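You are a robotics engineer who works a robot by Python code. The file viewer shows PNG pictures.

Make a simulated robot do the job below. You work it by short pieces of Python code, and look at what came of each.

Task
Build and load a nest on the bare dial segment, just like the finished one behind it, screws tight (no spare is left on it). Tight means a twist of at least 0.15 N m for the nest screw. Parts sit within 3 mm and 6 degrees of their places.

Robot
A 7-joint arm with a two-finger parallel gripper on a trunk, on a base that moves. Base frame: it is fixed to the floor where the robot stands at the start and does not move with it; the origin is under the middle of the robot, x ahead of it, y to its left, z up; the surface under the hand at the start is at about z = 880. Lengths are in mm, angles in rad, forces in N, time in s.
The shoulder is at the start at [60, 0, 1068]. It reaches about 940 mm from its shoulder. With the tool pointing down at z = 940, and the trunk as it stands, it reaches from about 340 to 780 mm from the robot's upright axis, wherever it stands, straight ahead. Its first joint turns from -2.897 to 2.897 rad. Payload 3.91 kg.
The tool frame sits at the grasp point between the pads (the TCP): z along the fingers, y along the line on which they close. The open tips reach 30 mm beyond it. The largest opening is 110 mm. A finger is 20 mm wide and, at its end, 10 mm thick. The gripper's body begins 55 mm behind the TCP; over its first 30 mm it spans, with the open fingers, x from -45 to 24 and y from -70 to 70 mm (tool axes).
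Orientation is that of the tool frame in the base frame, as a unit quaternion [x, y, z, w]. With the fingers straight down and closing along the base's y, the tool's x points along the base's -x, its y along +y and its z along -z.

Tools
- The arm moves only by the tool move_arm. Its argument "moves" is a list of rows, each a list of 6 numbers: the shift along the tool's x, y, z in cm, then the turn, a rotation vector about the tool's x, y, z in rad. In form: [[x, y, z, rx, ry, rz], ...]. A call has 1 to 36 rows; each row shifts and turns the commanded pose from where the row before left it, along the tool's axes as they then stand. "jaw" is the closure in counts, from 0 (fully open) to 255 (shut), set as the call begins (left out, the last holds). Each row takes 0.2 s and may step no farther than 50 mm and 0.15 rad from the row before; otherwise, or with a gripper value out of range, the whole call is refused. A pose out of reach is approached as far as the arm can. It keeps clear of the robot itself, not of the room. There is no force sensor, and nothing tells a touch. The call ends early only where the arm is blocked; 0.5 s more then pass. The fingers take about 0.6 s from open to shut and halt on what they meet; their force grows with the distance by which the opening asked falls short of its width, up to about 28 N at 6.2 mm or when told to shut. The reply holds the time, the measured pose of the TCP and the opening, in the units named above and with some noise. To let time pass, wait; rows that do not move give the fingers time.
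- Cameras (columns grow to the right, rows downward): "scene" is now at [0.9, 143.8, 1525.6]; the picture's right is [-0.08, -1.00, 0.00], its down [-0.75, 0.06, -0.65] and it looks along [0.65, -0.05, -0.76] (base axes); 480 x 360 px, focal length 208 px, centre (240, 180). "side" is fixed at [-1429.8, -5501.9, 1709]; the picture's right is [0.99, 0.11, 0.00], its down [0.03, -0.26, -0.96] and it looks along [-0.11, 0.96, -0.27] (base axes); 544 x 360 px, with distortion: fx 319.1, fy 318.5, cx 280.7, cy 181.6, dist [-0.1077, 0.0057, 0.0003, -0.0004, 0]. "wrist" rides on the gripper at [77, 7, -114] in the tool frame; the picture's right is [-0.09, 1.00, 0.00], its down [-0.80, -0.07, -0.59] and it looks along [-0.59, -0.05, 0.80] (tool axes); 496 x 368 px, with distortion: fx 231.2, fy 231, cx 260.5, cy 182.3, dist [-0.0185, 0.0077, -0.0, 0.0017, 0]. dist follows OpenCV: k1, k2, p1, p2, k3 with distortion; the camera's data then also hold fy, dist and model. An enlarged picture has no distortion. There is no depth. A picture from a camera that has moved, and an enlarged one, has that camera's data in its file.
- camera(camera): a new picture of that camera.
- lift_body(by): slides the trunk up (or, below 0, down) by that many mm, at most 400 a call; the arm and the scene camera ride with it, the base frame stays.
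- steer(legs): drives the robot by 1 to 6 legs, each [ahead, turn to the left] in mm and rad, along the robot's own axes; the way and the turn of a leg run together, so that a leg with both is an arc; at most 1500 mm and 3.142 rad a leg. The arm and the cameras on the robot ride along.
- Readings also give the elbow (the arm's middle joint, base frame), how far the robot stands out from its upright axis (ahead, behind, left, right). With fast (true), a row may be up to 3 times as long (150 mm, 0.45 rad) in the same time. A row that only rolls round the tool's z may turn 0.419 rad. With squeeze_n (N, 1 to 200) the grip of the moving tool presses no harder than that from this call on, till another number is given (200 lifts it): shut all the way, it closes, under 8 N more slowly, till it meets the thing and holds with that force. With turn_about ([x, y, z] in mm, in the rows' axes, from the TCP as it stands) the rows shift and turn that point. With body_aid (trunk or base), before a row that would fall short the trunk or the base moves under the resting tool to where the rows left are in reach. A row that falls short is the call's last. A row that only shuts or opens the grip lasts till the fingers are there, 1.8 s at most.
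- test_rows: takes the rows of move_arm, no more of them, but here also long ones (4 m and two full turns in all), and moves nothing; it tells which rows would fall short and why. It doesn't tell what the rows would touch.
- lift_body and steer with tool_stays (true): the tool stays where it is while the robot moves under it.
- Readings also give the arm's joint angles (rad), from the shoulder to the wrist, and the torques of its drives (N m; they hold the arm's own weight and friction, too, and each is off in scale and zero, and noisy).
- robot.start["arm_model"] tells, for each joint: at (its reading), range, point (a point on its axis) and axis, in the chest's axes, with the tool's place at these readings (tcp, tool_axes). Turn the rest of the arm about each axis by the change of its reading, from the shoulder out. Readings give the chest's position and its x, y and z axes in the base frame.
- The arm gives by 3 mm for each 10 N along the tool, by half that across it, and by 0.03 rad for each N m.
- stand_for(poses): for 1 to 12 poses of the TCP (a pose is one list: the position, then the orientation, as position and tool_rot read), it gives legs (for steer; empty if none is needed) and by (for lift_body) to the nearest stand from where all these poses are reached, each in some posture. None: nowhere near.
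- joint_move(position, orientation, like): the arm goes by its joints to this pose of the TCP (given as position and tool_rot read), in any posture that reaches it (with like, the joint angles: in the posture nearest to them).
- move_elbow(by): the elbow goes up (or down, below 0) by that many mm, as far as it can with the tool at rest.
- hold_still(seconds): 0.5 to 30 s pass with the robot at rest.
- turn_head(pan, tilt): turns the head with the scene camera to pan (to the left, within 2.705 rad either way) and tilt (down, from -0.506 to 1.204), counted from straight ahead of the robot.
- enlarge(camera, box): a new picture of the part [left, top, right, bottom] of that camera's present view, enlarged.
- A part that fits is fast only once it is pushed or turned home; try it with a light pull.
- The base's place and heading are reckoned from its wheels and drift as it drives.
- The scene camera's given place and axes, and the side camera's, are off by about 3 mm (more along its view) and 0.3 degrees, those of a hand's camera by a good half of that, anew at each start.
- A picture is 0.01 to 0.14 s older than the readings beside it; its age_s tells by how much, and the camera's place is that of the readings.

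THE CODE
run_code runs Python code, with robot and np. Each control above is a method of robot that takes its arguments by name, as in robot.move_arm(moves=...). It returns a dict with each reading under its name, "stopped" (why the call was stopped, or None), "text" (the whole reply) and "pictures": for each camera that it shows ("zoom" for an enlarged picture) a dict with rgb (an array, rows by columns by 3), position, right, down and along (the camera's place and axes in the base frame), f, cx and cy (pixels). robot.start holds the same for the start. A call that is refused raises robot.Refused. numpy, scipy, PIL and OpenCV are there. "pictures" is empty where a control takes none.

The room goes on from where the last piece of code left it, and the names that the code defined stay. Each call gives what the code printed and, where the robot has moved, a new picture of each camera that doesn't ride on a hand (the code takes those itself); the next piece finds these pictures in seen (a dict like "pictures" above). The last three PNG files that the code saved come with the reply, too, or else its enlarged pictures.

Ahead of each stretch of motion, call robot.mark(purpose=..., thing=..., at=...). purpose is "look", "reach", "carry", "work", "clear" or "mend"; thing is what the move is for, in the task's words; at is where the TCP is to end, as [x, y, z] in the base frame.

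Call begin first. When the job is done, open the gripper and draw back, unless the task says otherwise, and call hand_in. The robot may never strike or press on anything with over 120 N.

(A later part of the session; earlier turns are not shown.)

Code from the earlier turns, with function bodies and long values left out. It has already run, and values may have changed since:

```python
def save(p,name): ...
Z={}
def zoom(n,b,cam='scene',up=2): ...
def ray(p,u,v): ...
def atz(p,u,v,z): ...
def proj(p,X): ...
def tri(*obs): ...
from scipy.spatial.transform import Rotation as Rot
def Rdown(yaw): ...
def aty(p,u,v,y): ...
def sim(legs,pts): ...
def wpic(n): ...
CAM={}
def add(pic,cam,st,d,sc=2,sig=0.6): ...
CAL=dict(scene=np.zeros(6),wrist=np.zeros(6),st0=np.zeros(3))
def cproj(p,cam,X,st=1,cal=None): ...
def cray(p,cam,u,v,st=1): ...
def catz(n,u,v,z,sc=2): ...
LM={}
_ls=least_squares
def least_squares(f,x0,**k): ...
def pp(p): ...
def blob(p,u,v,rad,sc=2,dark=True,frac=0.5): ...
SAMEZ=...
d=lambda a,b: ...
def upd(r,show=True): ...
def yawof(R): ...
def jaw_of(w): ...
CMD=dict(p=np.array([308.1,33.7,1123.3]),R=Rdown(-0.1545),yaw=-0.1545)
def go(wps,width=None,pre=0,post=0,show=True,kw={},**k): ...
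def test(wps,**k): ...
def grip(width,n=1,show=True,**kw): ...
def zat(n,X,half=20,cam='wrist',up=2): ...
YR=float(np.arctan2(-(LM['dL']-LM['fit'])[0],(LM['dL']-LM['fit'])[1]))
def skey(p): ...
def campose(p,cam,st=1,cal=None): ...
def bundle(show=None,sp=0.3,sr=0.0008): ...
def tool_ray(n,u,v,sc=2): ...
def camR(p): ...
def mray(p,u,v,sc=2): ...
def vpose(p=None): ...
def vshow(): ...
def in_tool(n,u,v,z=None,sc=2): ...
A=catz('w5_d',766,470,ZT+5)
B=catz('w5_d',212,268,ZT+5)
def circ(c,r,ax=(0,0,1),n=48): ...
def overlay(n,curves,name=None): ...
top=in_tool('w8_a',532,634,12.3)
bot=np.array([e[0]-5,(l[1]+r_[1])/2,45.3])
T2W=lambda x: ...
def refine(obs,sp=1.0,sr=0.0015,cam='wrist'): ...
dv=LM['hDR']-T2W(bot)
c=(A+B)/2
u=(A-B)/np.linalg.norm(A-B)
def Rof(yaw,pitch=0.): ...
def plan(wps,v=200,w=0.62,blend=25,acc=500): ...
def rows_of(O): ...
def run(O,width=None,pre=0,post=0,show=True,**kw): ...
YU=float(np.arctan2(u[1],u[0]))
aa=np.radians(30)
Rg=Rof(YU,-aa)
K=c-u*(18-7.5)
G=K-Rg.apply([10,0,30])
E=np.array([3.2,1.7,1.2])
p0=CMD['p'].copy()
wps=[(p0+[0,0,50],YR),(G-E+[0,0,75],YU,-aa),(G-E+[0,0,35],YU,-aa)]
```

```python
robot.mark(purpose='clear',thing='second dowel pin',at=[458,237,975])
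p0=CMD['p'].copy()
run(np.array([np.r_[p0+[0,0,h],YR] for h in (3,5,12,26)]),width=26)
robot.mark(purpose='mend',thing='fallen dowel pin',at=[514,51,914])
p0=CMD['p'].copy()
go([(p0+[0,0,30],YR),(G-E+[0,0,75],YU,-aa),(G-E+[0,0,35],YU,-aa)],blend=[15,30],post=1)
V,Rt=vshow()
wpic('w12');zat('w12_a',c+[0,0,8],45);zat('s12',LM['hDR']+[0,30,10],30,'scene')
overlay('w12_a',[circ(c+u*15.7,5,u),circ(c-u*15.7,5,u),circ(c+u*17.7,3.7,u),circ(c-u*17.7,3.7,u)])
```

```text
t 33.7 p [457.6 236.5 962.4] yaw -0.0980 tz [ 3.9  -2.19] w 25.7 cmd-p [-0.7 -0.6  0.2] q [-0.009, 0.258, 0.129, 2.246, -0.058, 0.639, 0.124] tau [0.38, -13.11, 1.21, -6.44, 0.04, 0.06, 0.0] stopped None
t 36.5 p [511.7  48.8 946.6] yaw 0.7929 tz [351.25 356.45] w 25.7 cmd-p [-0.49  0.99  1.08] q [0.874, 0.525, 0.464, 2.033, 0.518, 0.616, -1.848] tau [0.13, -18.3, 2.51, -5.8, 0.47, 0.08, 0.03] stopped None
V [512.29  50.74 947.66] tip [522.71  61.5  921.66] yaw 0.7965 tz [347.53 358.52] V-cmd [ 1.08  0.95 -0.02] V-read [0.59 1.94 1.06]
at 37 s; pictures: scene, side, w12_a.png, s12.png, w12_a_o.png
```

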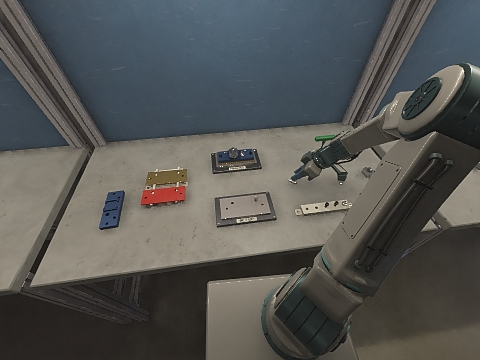

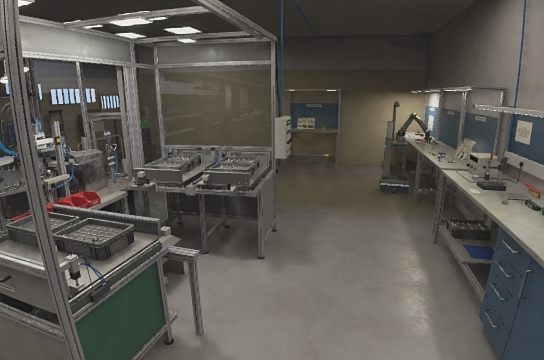

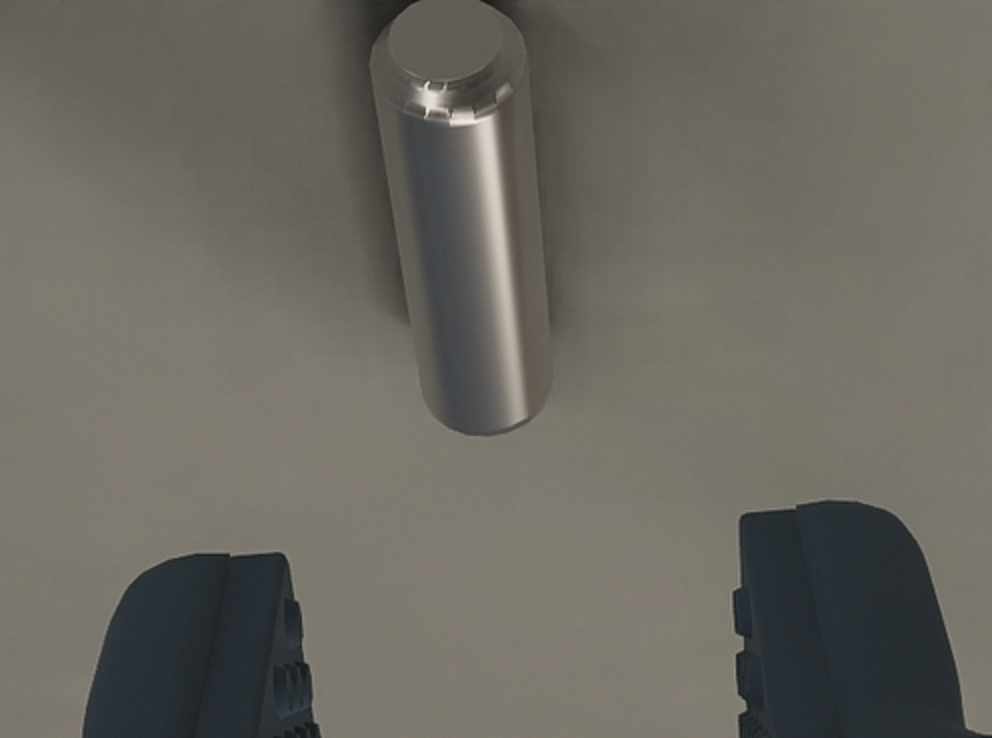

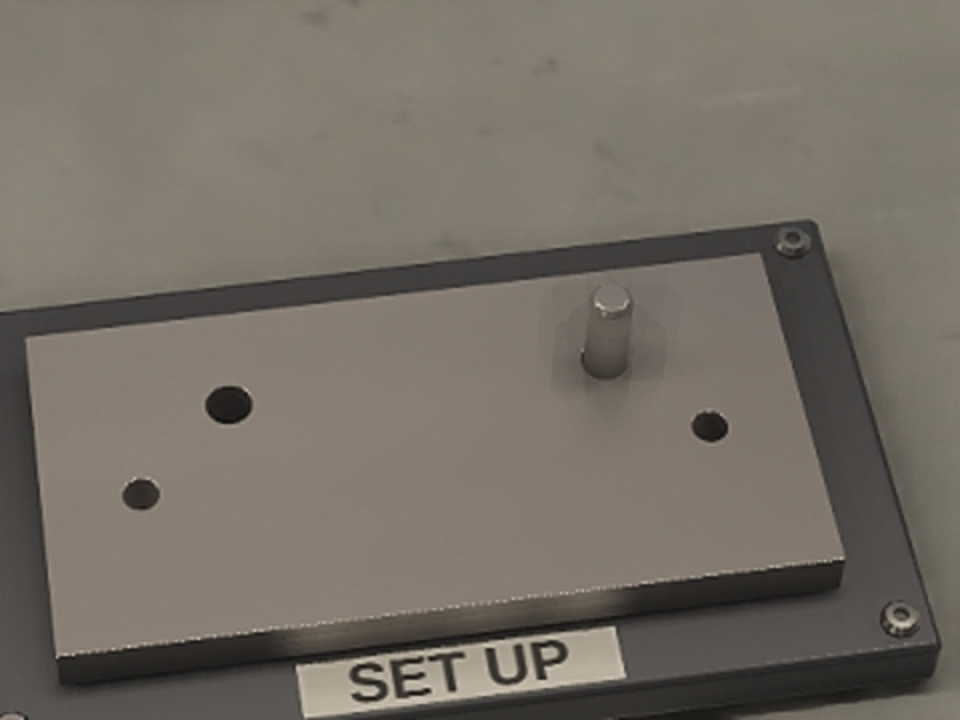

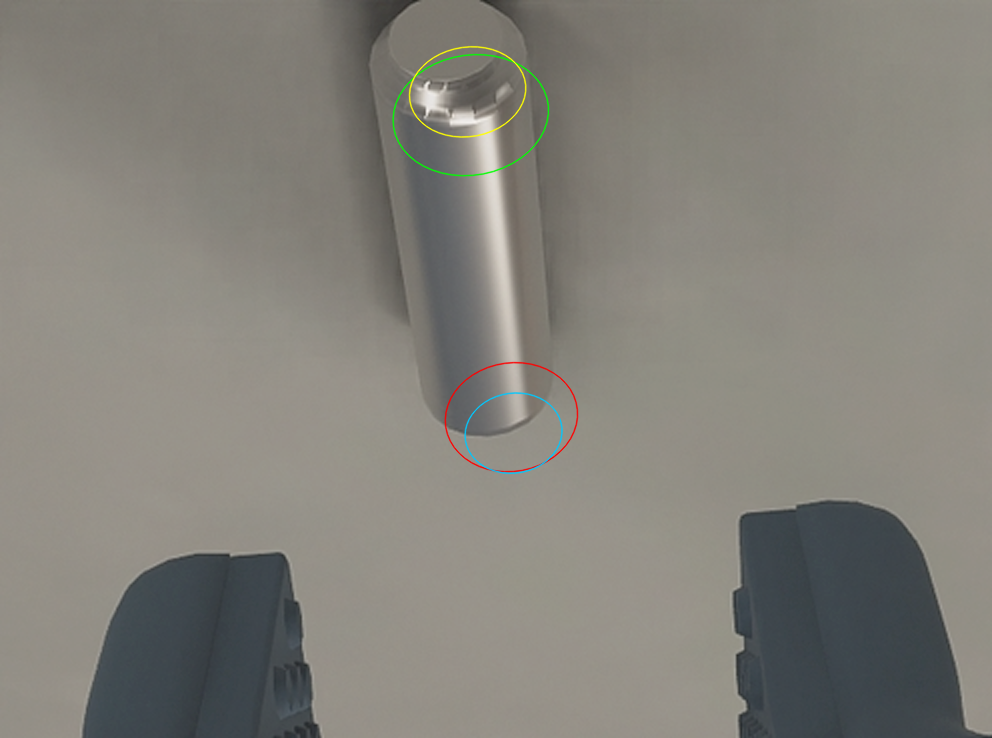

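```python
zoom('w12_b',[300,60,496,205],'wrist');CAM['w12_b']=('wrist',1)
zat('w12_c',c+[0,0,-3],45)
overlay('w12_b',[circ(LM[k],r_) for k,r_ in dict(hDR=5.35,hSR=4.1,hDL=5.35,hSL=4.1).items()]+[[LM[k] for k in ['gFL','gFR','gBR','gBL','gFL']]])
```

```text
at 37 s; pictures: w12_b.png, w12_c.png, w12_b_o.png
```

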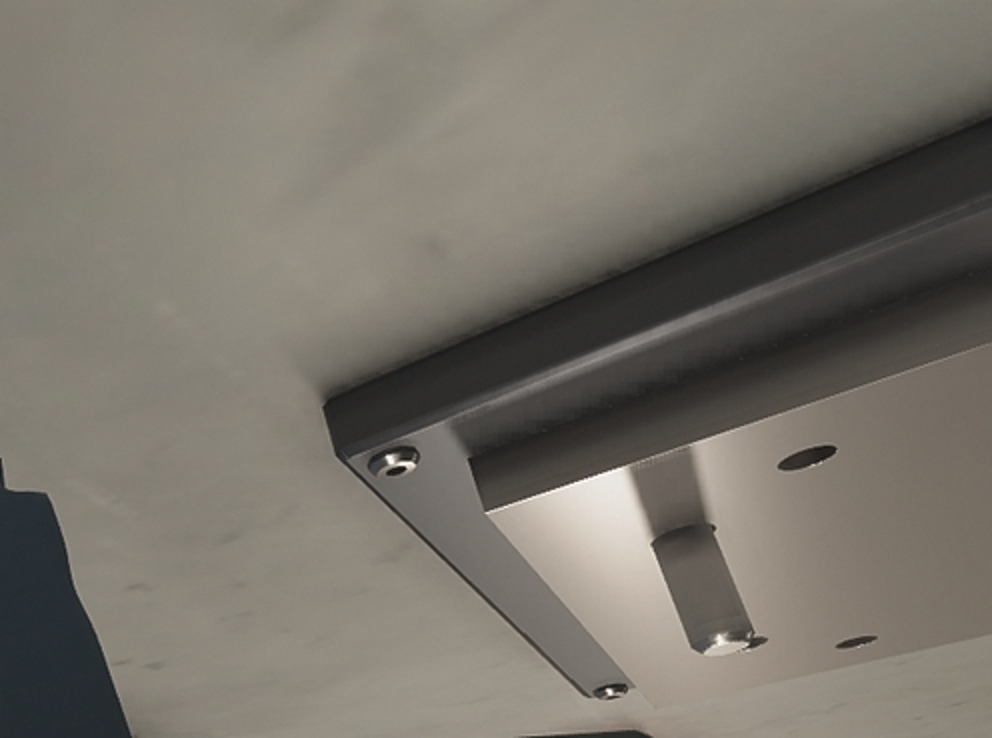

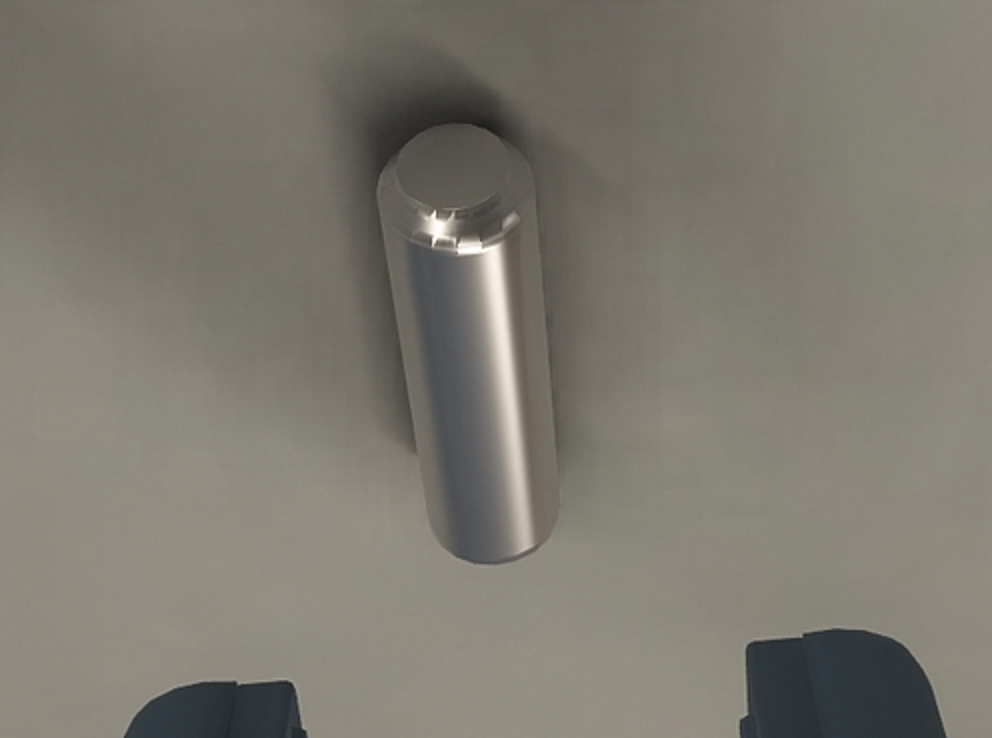

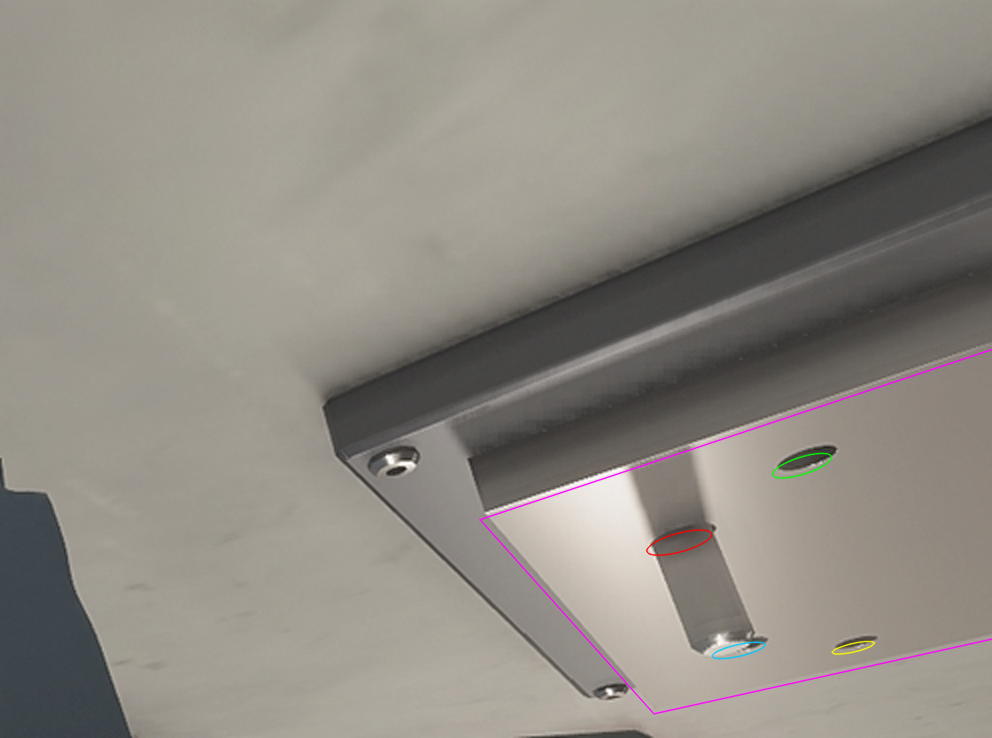

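```python
add('w12_b','wrist',1,dict(hSR=(807.5,457.5),hSL=(856.5,641.5),gBR=(486,513),hDR=(684,536),DRtop=(727,648)),sig=0.7)
add('s12','scene',1,dict(DRtop=(612,296),hDL=(229,404.5),hSL=(141,494),hSR=(709.5,426)),sig=0.8)
add('w12_c','wrist',1,dict(lN=(453,166)),sig=1.0)
add('w12_a','wrist',1,dict(lF=(488,397)),sig=2.5)
add('w5_d','wrist',1,dict(lF=(766,471),lN=(211,269)),sig=2.0)
add('s11_d','scene',1,dict(lN=(627,417),lF=(364,309)),sig=2.0)
SAMEZ.append(['lN','lF'])
bundle(['lN','lF','hDL','hDR','hSL','hSR','DRtop','pBRb','fdL','fgFL','rFL'],sp=0.8,sr=0.0012)
V,Rt=vshow();print(np.linalg.norm(LM['lN']-LM['lF']))
```

```text
cost 41.117100864770954 544
scene [ 1.06 -0.2  -5.89] [-0.45  3.    1.89] wrist [-0.46 -0.5   2.21] [2.93 0.4  1.91] sd [1.09 1.32 1.46] [1.79 1.38 1.65]
 st [ 234.5   52.9 1237.4] [-0.05  0.74  0.12] [-0.62  0.01 -0.39]
 st [ 239.3 -168.7 1237.9] [ 0.25 -0.7   0.17] [ 0.77 -0.52 -0.34]
 st [ 307.4   81.2 1046.5] [0.24 0.14 0.01] [-0.05  0.08  0.01]
 st [ 312.1   83.7 1088.1] [-0.12 -0.58  0.09] [ 0.29  0.7  -0.49]
 st [ 383.8  254.3 1086.7] [-0.06 -0.32 -0.18] [ 0.22 -0.24  0.49]
 st [ 391.4  336.9 1089.7] [0.03 0.06 0.15] [ 0.16 -0.11  0.57]
 st [ 421.8  -33.2 1006.6] [-0.39  0.55 -0.16] [-0.33  0.17  0.46]
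DRtop [458.86 237.06 929.92] [0.95 1.19 1.71]
fdL [718.   299.24 928.84] [1.9  1.36 2.31]
fgFL [662.09 348.93 905.78] [1.29 1.34 1.69]
hDL [466.92 323.42 905.79] [0.96 1.17 1.69]
hDR [458.56 237.41 905.77] [0.94 1.14 1.69]
hSL [448.1  347.49 905.78] [0.97 1.19 1.69]
hSR [435.7  219.49 905.79] [0.95 1.13 1.69]
lF [539.46  73.51 884.64] [1.   1.21 1.69]
lN [514.08  48.08 884.65] [0.98 1.2  1.69]
pBRb [477.94 722.91 881.79] [1.75 1.98 2.47]
rFL [368.49  86.72 897.31] [1.03 1.16 1.75]
bad [('s11_d', 'lF', [-1.1, -2.1]), ('w5_d', 'lN', [0.0, -1.6])]
V [513.36  50.21 947.88] tip [523.78  60.98 921.89] yaw 0.7964 tz [347.48 359.01] V-cmd [2.15 0.42 0.2 ] V-read [1.66 1.41 1.28]
35.933997988179996
at 37 s; pictures: none, as the robot has not moved
```

```python
ZT=879.7
u=LM['lF']-LM['lN'];u[2]=0;u/=np.linalg.norm(u);YU2=float(np.arctan2(u[1],u[0]));print(YU2)
K=LM['lN']+u*7.5;K[2]=ZT+0.6
G=K-Rof(YU2,-aa).apply([10,0,30]);print(G)
E=V-CMD['p']
go([(G-E,YU2+0.003,-aa)],v=60,acc=150,post=1)
V,Rt=vshow();print('corner',T2W([10,0,30]),K)
zat('w13_a',LM['lN']+u*12+[0,0,4],45)
def dow(a,u,L=36): return [circ(a+u*2,5,u),circ(a+u*(L-2),5,u),circ(a,3.6,u)]
overlay('w13_a',dow(LM['lN'],u))
```

```text
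0.7862978944059459
[514.9   48.9  911.28]
t 38.1 p [514.7  49.6 911.8] yaw 0.7890 tz [348.79 354.44] w 25.9 cmd-p [-1.95 -1.12 -0.72] q [0.874, 0.613, 0.468, 2.037, 0.522, 0.532, -1.883] tau [1.23, -18.4, 3.06, -5.6, 0.27, 0.04, -0.01] stopped None
V [514.82  48.76 911.93] tip [525.3   59.42 885.92] yaw 0.7867 tz [349.25 355.37] V-cmd [2.07 0.28 0.85] V-read [ 0.12 -0.84  0.13]
corner [519.16  53.3  880.94] [519.38  53.38 880.3 ]
at 38 s; pictures: scene, side, w13_a.png, w13_a_o.png
```

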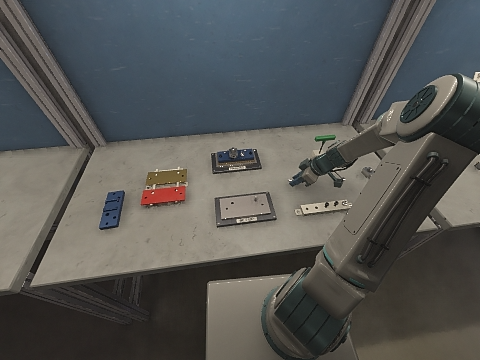

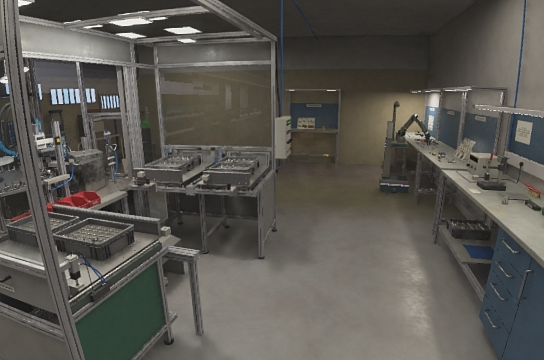

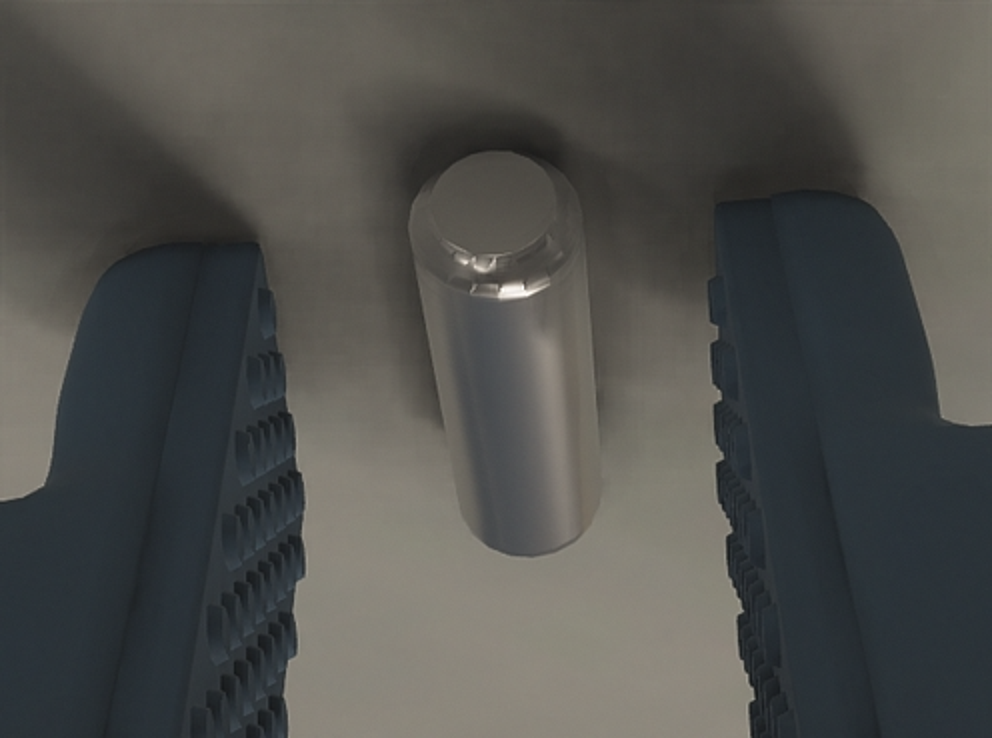

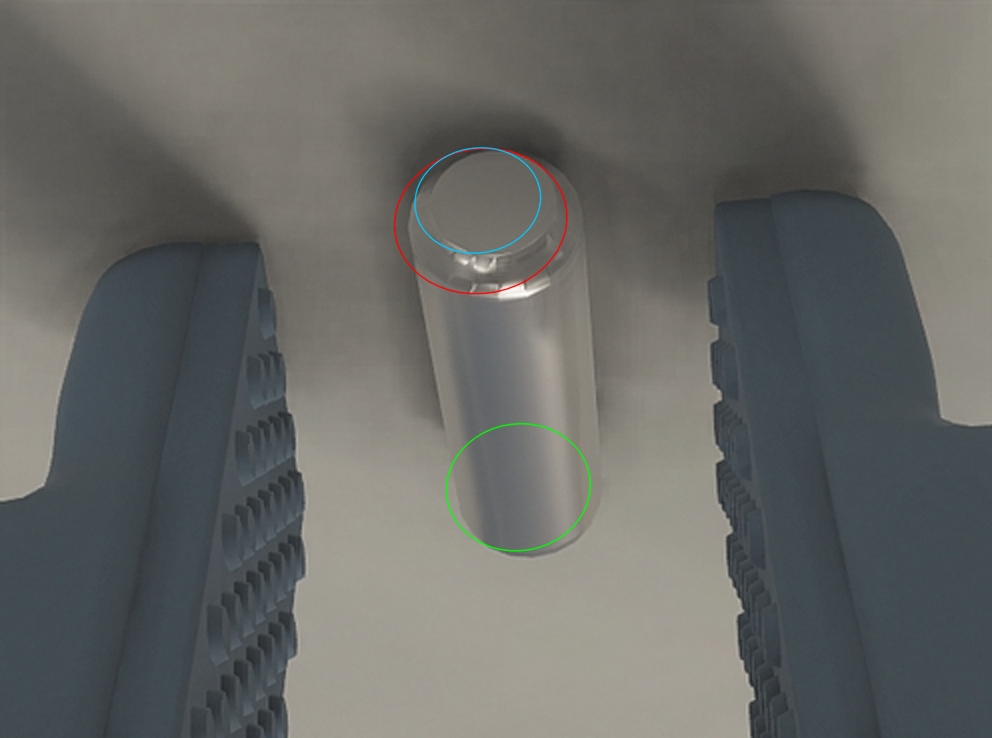

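```python
run(np.array([np.r_[CMD['p']+[0,0,-1.0],CMD['yaw'],CMD['pitch']]]))
grip(0,n=2,squeeze_n=14)
V,Rt=vshow();print('corner',T2W([10,0,30]))
zat('w14_a',LM['lN']+u*12+[0,0,4],45)
Vg,Rg_=V.copy(),Rt
go([(CMD['p']+[0,0,12],CMD['yaw'],CMD['pitch'])],v=40,acc=120)
V,Rt=vshow()
zat('w14_b',LM['lN']+u*12+[0,0,16],45)
```

```text
t 38.5 p [514.7  49.5 911.8] yaw 0.7865 tz [351.68 353.09] w 25.4 cmd-p [-1.95 -1.02 -1.72] q [0.874, 0.613, 0.468, 2.035, 0.522, 0.532, -1.883] tau [-0.14, -17.07, 2.96, -6.05, 0.28, -0.22, 0.08] stopped None
t 39.9 p [515.2  49.1 911.8] yaw 0.7865 tz [351.68 353.09] w 8.8 cmd-p [-2.45 -0.62 -1.72] q [0.876, 0.613, 0.469, 2.035, 0.522, 0.529, -1.885] tau [0.73, -17.0, 2.82, -4.76, 0.23, -0.07, -0.03] stopped None
V [514.89  47.3  912.39] tip [525.52  57.91 886.41] yaw 0.7860 tz [354.15 353.68] V-cmd [ 2.15 -1.18  2.31] V-read [-0.31 -1.8   0.59]
corner [519.4   51.78 881.41]
t 41.1 p [515.   49.9 922.6] yaw 0.7865 tz [351.68 353.09] w 8.7 cmd-p [-2.25 -1.42 -0.52] q [0.873, 0.585, 0.468, 2.035, 0.52, 0.553, -1.868] tau [0.05, -18.11, 3.31, -6.05, 0.39, 0.18, 0.01] stopped None
V [515.47  48.57 922.15] tip [526.05  59.15 896.15] yaw 0.7868 tz [352.96 352.48] V-cmd [2.72 0.09 0.07] V-read [ 0.47 -1.33 -0.45]
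at 41 s; pictures: scene, side, w14_a.png, w14_b.png
```

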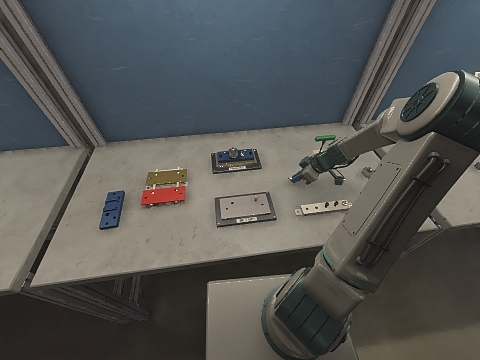

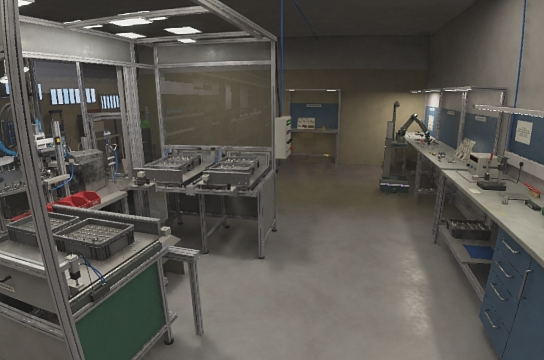

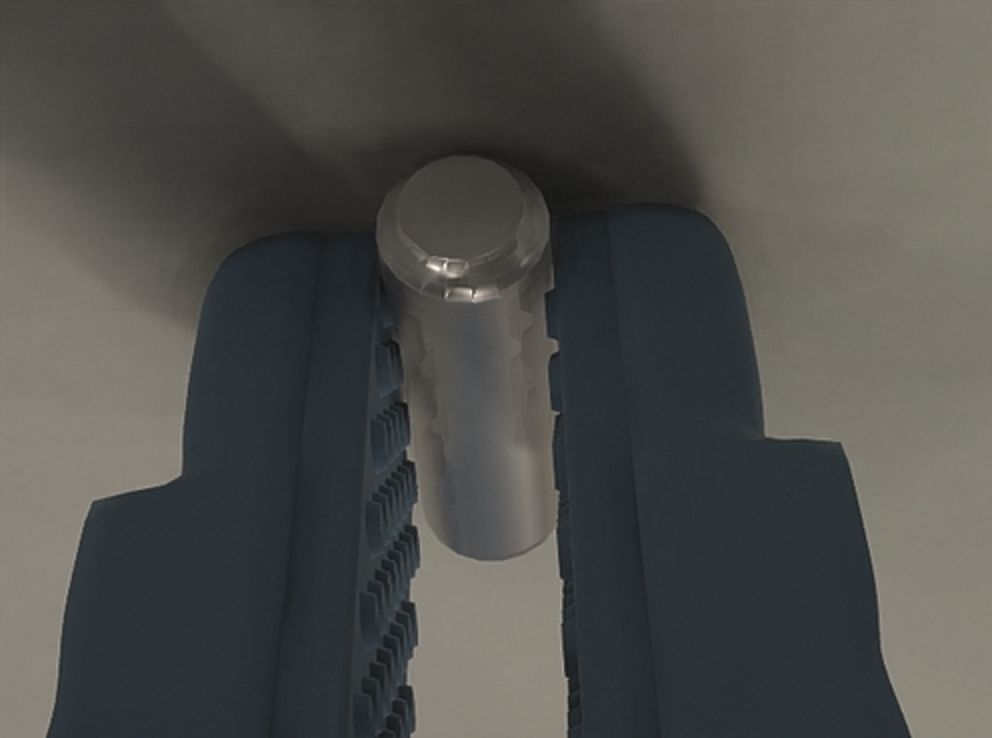

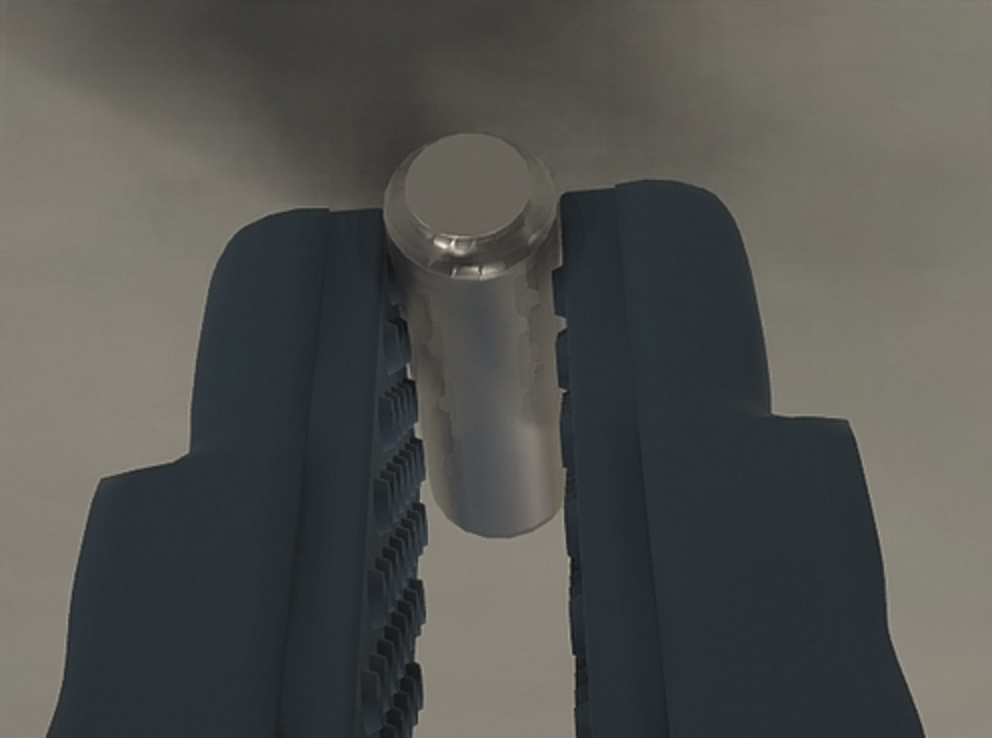

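```python
Nt=Rg_.inv().apply(LM['lN']-Vg);Nt=in_tool('w14_b',468,186,Nt[2]);ut=Rg_.inv().apply(u);print(Nt,ut)
overlay('w14_b',dow(T2W(Nt),Rt.apply(ut)))
YP=1.1;PP=np.pi/2-aa
Rp=Rof(YP,PP);print(Rp.apply(ut))
E=np.array([2.2,1.2,0.8])
tgt=LM['hDL']+[0,0,20]-Rp.apply(Nt+36*ut)-E;print(tgt)
robot.mark(purpose='mend',thing='fallen dowel pin, upright into the left hole',at=[float(x) for x in tgt-[0,0,30]])
p0=CMD['p'].copy()
wps=[(p0+[-5,15,85],YU2,-0.35),(tgt+[0,0,55],YP,PP),(tgt,YP,PP)]
test(wps,blend=[50,35],v=160,w=0.6,acc=250)
go(wps,blend=[50,35],v=160,w=0.6,acc=250,post=1)
V,Rt=vshow()
zat('w15_a',LM['hDL']+[0,0,30],45);wpic('w15');zat('s15',LM['hDL']+[0,0,25],24,'scene')
```

```text
[13.54  0.04 24.  ] [-0.87  0.    0.5 ]
[-0. -0. -1.]
[477.27 346.77 961.26]
every row is in reach
t 45.2 p [477.5 347.1 960.5] yaw 1.0979 tz [-392.8  -769.98] w 8.7 cmd-p [-0.23 -0.33  0.76] q [-0.49, 0.78, 0.227, 1.702, -0.604, 1.688, -0.253] tau [0.23, -23.11, 1.88, -5.66, -0.09, 1.11, 0.06] stopped None
V [480.2  348.19 961.54] tip [468.45 325.06 946.48] yaw 1.0996 tz [-391.78 -771.  ] V-cmd [2.93 1.42 0.28] V-read [2.7  1.09 1.04]
at 45 s; pictures: scene, side, w15_a.png, w15.png, s15.png
```

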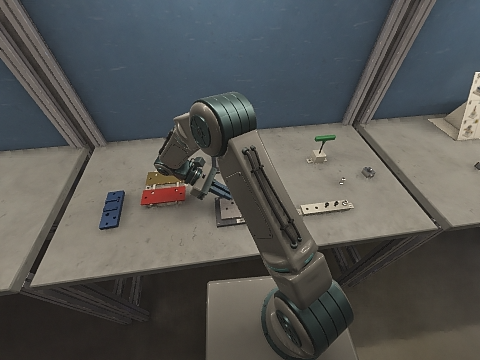

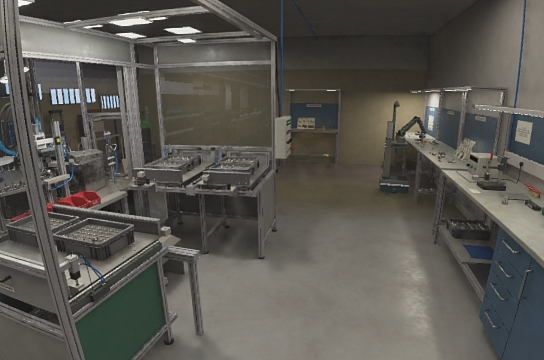

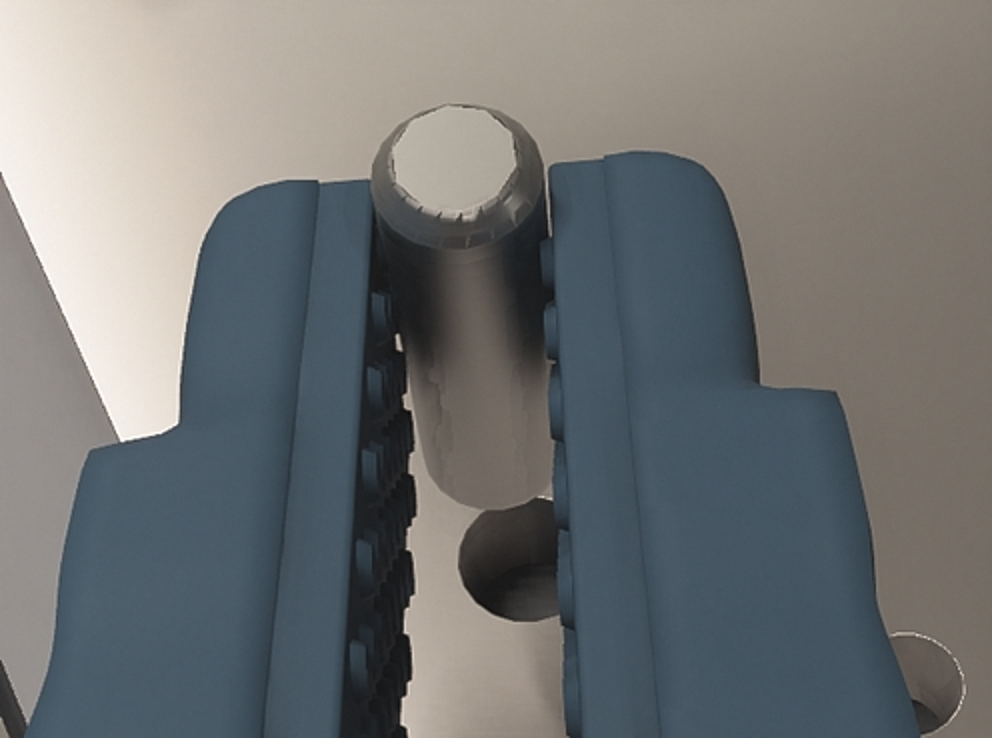

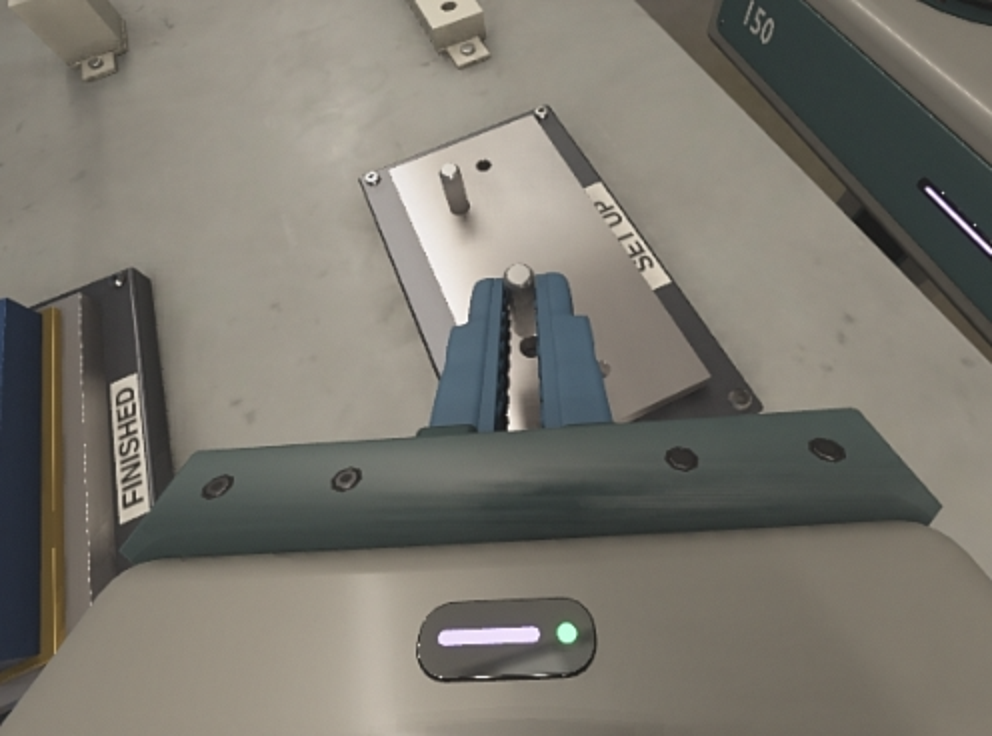

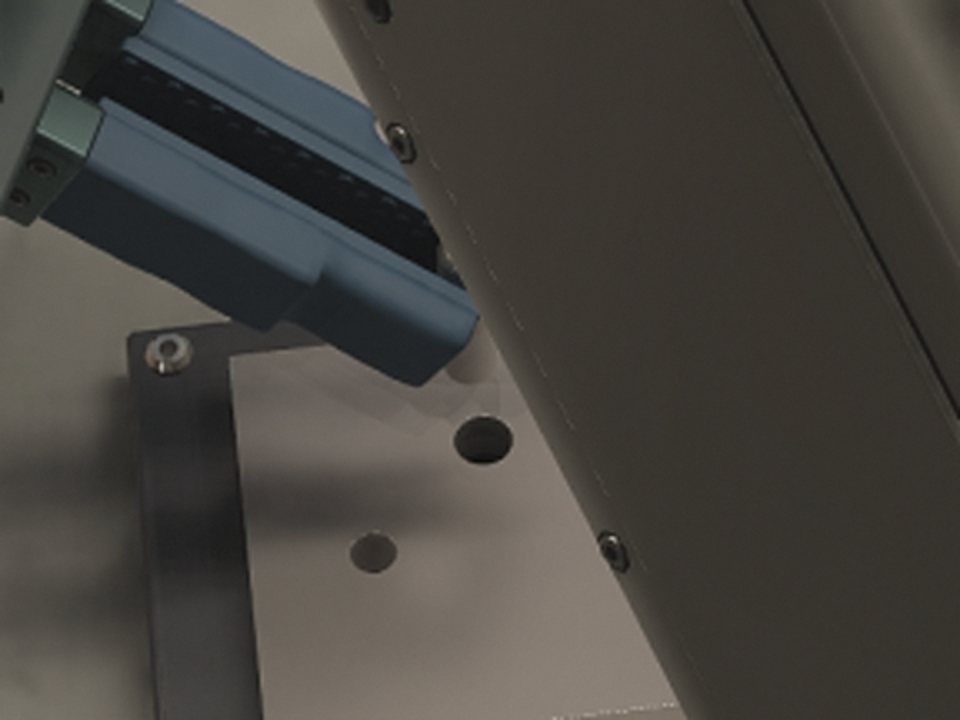

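```python
zoom('w15_b',[165,45,385,208],'wrist');CAM['w15_b']=('wrist',1)
cs=dow(T2W(Nt),Rt.apply(ut))+[circ(LM['hDL'],5.35),circ(LM['hSL'],4.1)]
overlay('w15_a',cs);overlay('s15',cs)
print(T2W(Nt+36*ut)-LM['hDL'])
```

```text
[ 0.82  0.27 19.41]
at 45 s; pictures: w15_b.png, w15_a_o.png, s15_o.png
```

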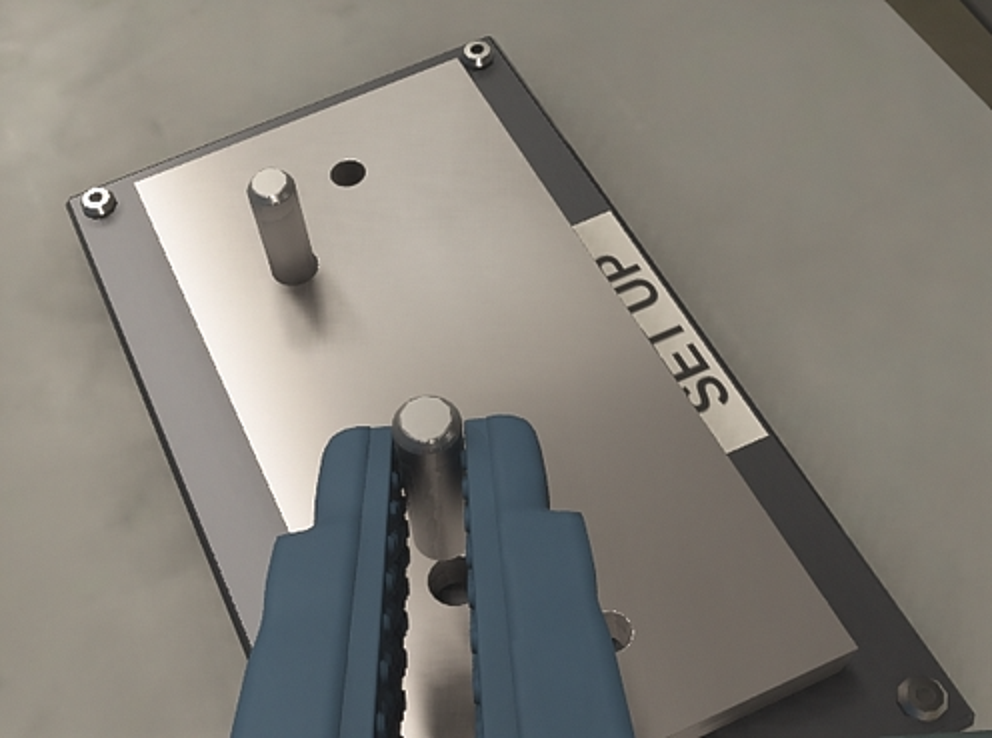

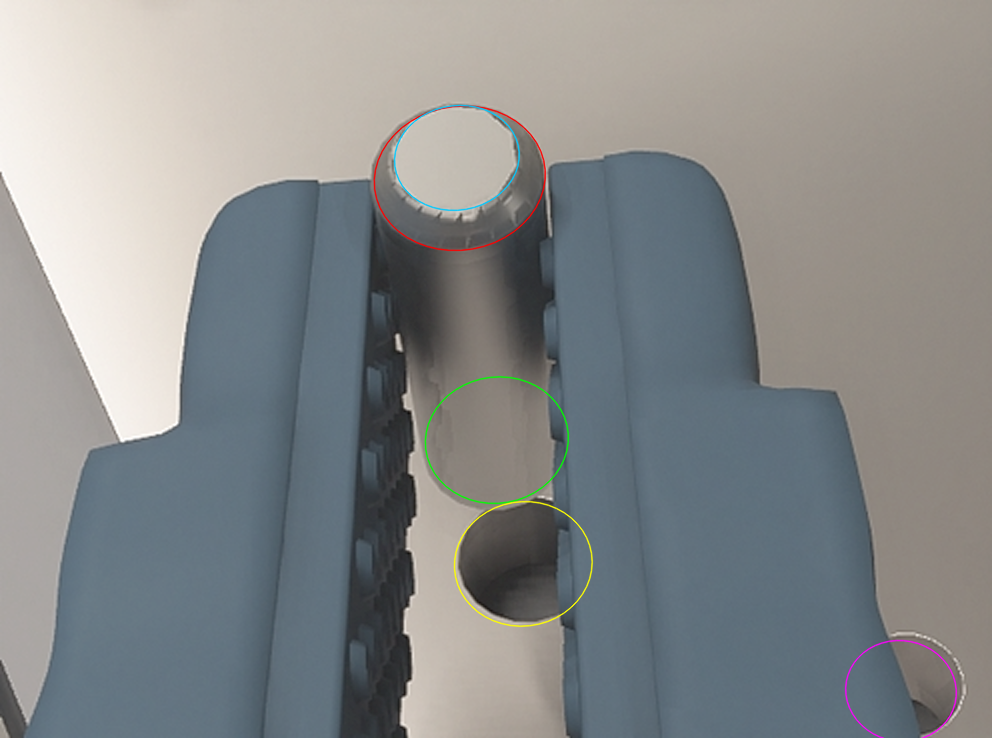

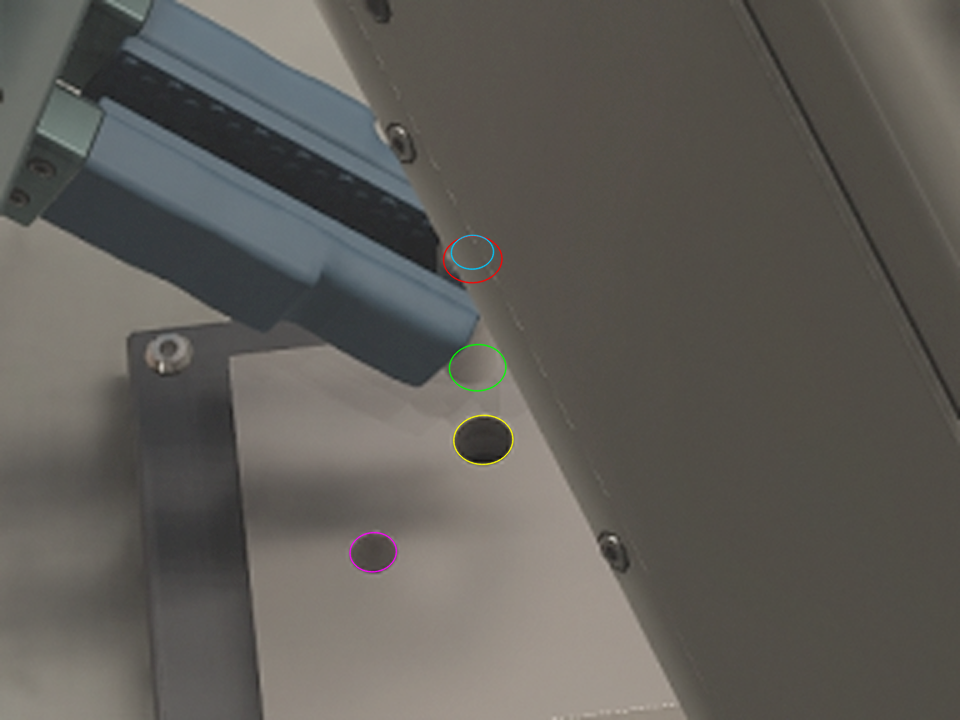

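```python
add('w15_b','wrist',1,dict(hSR=(348,172),DRtop=(269,183),gBR=(133,183),gFR=(458,58),gFL=(857,647)),sig=0.6)
add('w15_a','wrist',1,dict(hDL=(526,560),hSL=(910,683)),sig=1.2)
bundle(['hDL','hDR','hSL','hSR','DRtop','lN'],sp=0.8,sr=0.0012)
V,Rt=vshow()
Nt=in_tool('w15_a',455,158,Nt[2]);Ft=in_tool('w15_a',495,446,(Nt+34*ut)[2]);ut2=(Ft-Nt)/np.linalg.norm(Ft-Nt);print(Nt,Ft,ut2,Rt.apply(ut2),np.linalg.norm(Ft-Nt))
cs=dow(T2W(Nt),Rt.apply(ut2))+[circ(LM['hDL'],5.35),circ(LM['hSL'],4.1)]
overlay('w15_a',cs);overlay('s15',cs)
print(T2W(Nt+36*ut2)-LM['hDL'])
```

```text
cost 44.409114817636706 564
scene [ 1.05 -0.17 -6.25] [-0.13  3.18  2.1 ] wrist [-0.65 -0.41  1.98] [2.66 0.37 2.13] sd [0.78 0.67 1.04] [1.61 1.21 1.58]
 st [ 234.5   52.9 1237.4] [-0.04  0.69  0.04] [-0.58  0.02 -0.4 ]
 st [ 239.3 -168.7 1237.9] [ 0.27 -0.75  0.14] [ 0.81 -0.5  -0.34]
 st [ 307.4   81.2 1046.5] [0.26 0.11 0.01] [-0.04  0.09  0.01]
 st [ 312.1   83.7 1088.1] [-0.09 -0.6   0.04] [ 0.32  0.68 -0.51]
 st [ 383.8  254.3 1086.7] [-0.02 -0.29 -0.24] [ 0.19 -0.2   0.43]
 st [ 391.4  336.9 1089.7] [0.09 0.13 0.08] [ 0.15 -0.11  0.68]
 st [ 421.8  -33.2 1006.6] [-0.37  0.58 -0.19] [-0.29  0.34  0.42]
 st [ 500.6  403.9 1085.3] [-0.25  0.01  0.31] [-0.15 -0.24  0.06]
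DRtop [458.92 237.12 930.05] [0.68 0.82 0.9 ]
hDL [466.98 323.31 906.05] [0.69 0.78 0.87]
hDR [458.53 237.27 906.05] [0.67 0.77 0.87]
hSL [448.01 347.36 906.08] [0.69 0.79 0.88]
hSR [435.64 219.33 906.09] [0.67 0.77 0.87]
lN [514.04  47.83 884.92] [0.78 0.85 0.83]
bad [('s11_d', 'lF', [-1.0, -2.1]), ('w5_d', 'lN', [0.1, -1.6])]
V [480.66 348.03 961.46] tip [468.91 324.9  946.39] yaw 1.0996 tz [-391.59 -771.01] V-cmd [3.39 1.26 0.19] V-read [3.16 0.93 0.96]
[13.47 -0.07 24.  ] [-16.47  -0.12  41.01] [-0.87 -0.    0.49] [ 0.01  0.01 -1.  ] 34.43877303083712
[ 1.52  0.41 19.01]
at 45 s; pictures: w15_a_o.png, s15_o.png
```

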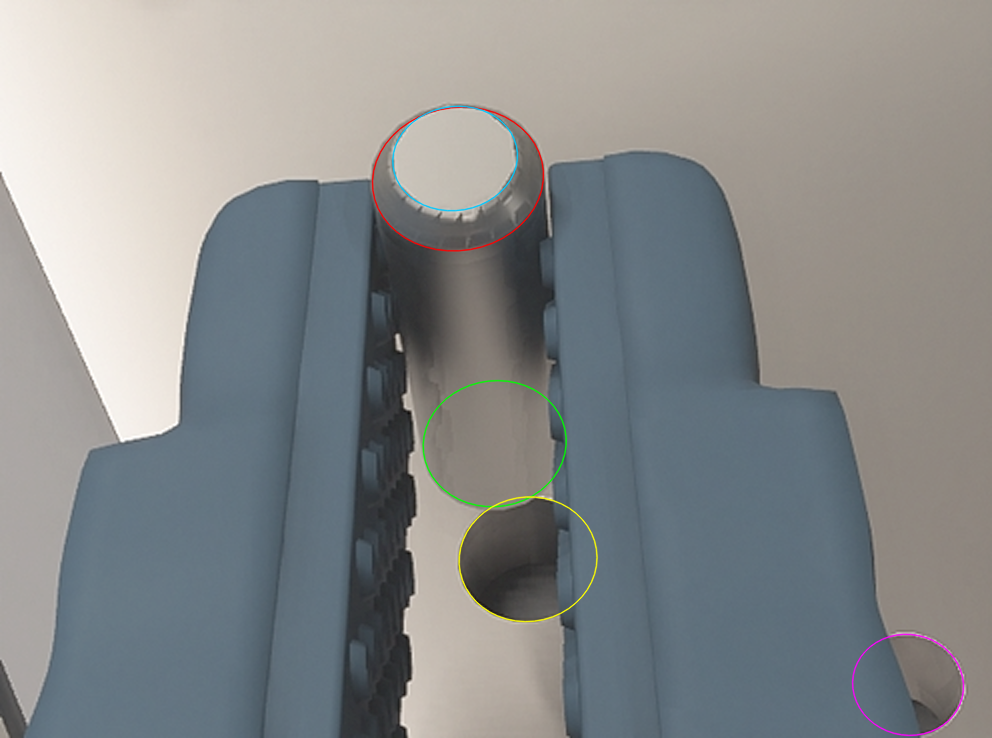

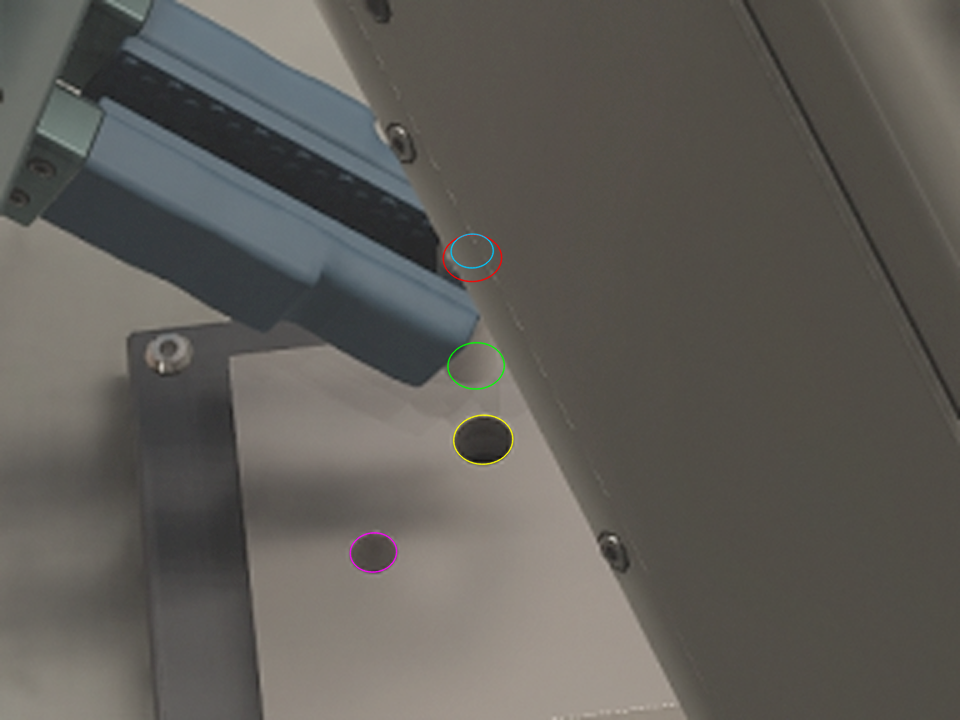

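```python
go([(CMD['p']+[-1.7,-0.8,-17.3],YP,PP)],v=50,acc=200,post=1)
V,Rt=vshow()
zat('w16_a',LM['hDL']+[0,0,14],45);zat('s16',LM['hDL']+[0,0,10],14,'scene')
cs=dow(T2W(Nt),Rt.apply(ut2))+[circ(LM['hDL'],5.35),circ(LM['hSL'],4.1)]
overlay('w16_a',cs);overlay('s16',cs)
print(T2W(Nt+36*ut2)-LM['hDL'])
```

```text
t 46.3 p [476.3 345.8 943.9] yaw 1.1011 tz [-390.54 -771.82] w 8.7 cmd-p [-0.73  0.17  0.06] q [-0.492, 0.808, 0.223, 1.71, -0.607, 1.655, -0.234] tau [0.6, -23.1, 1.78, -4.57, -0.21, 1.01, 0.07] stopped None
V [478.86 347.2  943.34] tip [467.16 324.08 928.23] yaw 1.1010 tz [-390.1  -770.87] V-cmd [ 3.29  1.23 -0.63] V-read [ 2.56  1.4  -0.56]
[-0.21 -0.38  0.85]
at 46 s; pictures: scene, side, s16.png, w16_a_o.png, s16_o.png
```

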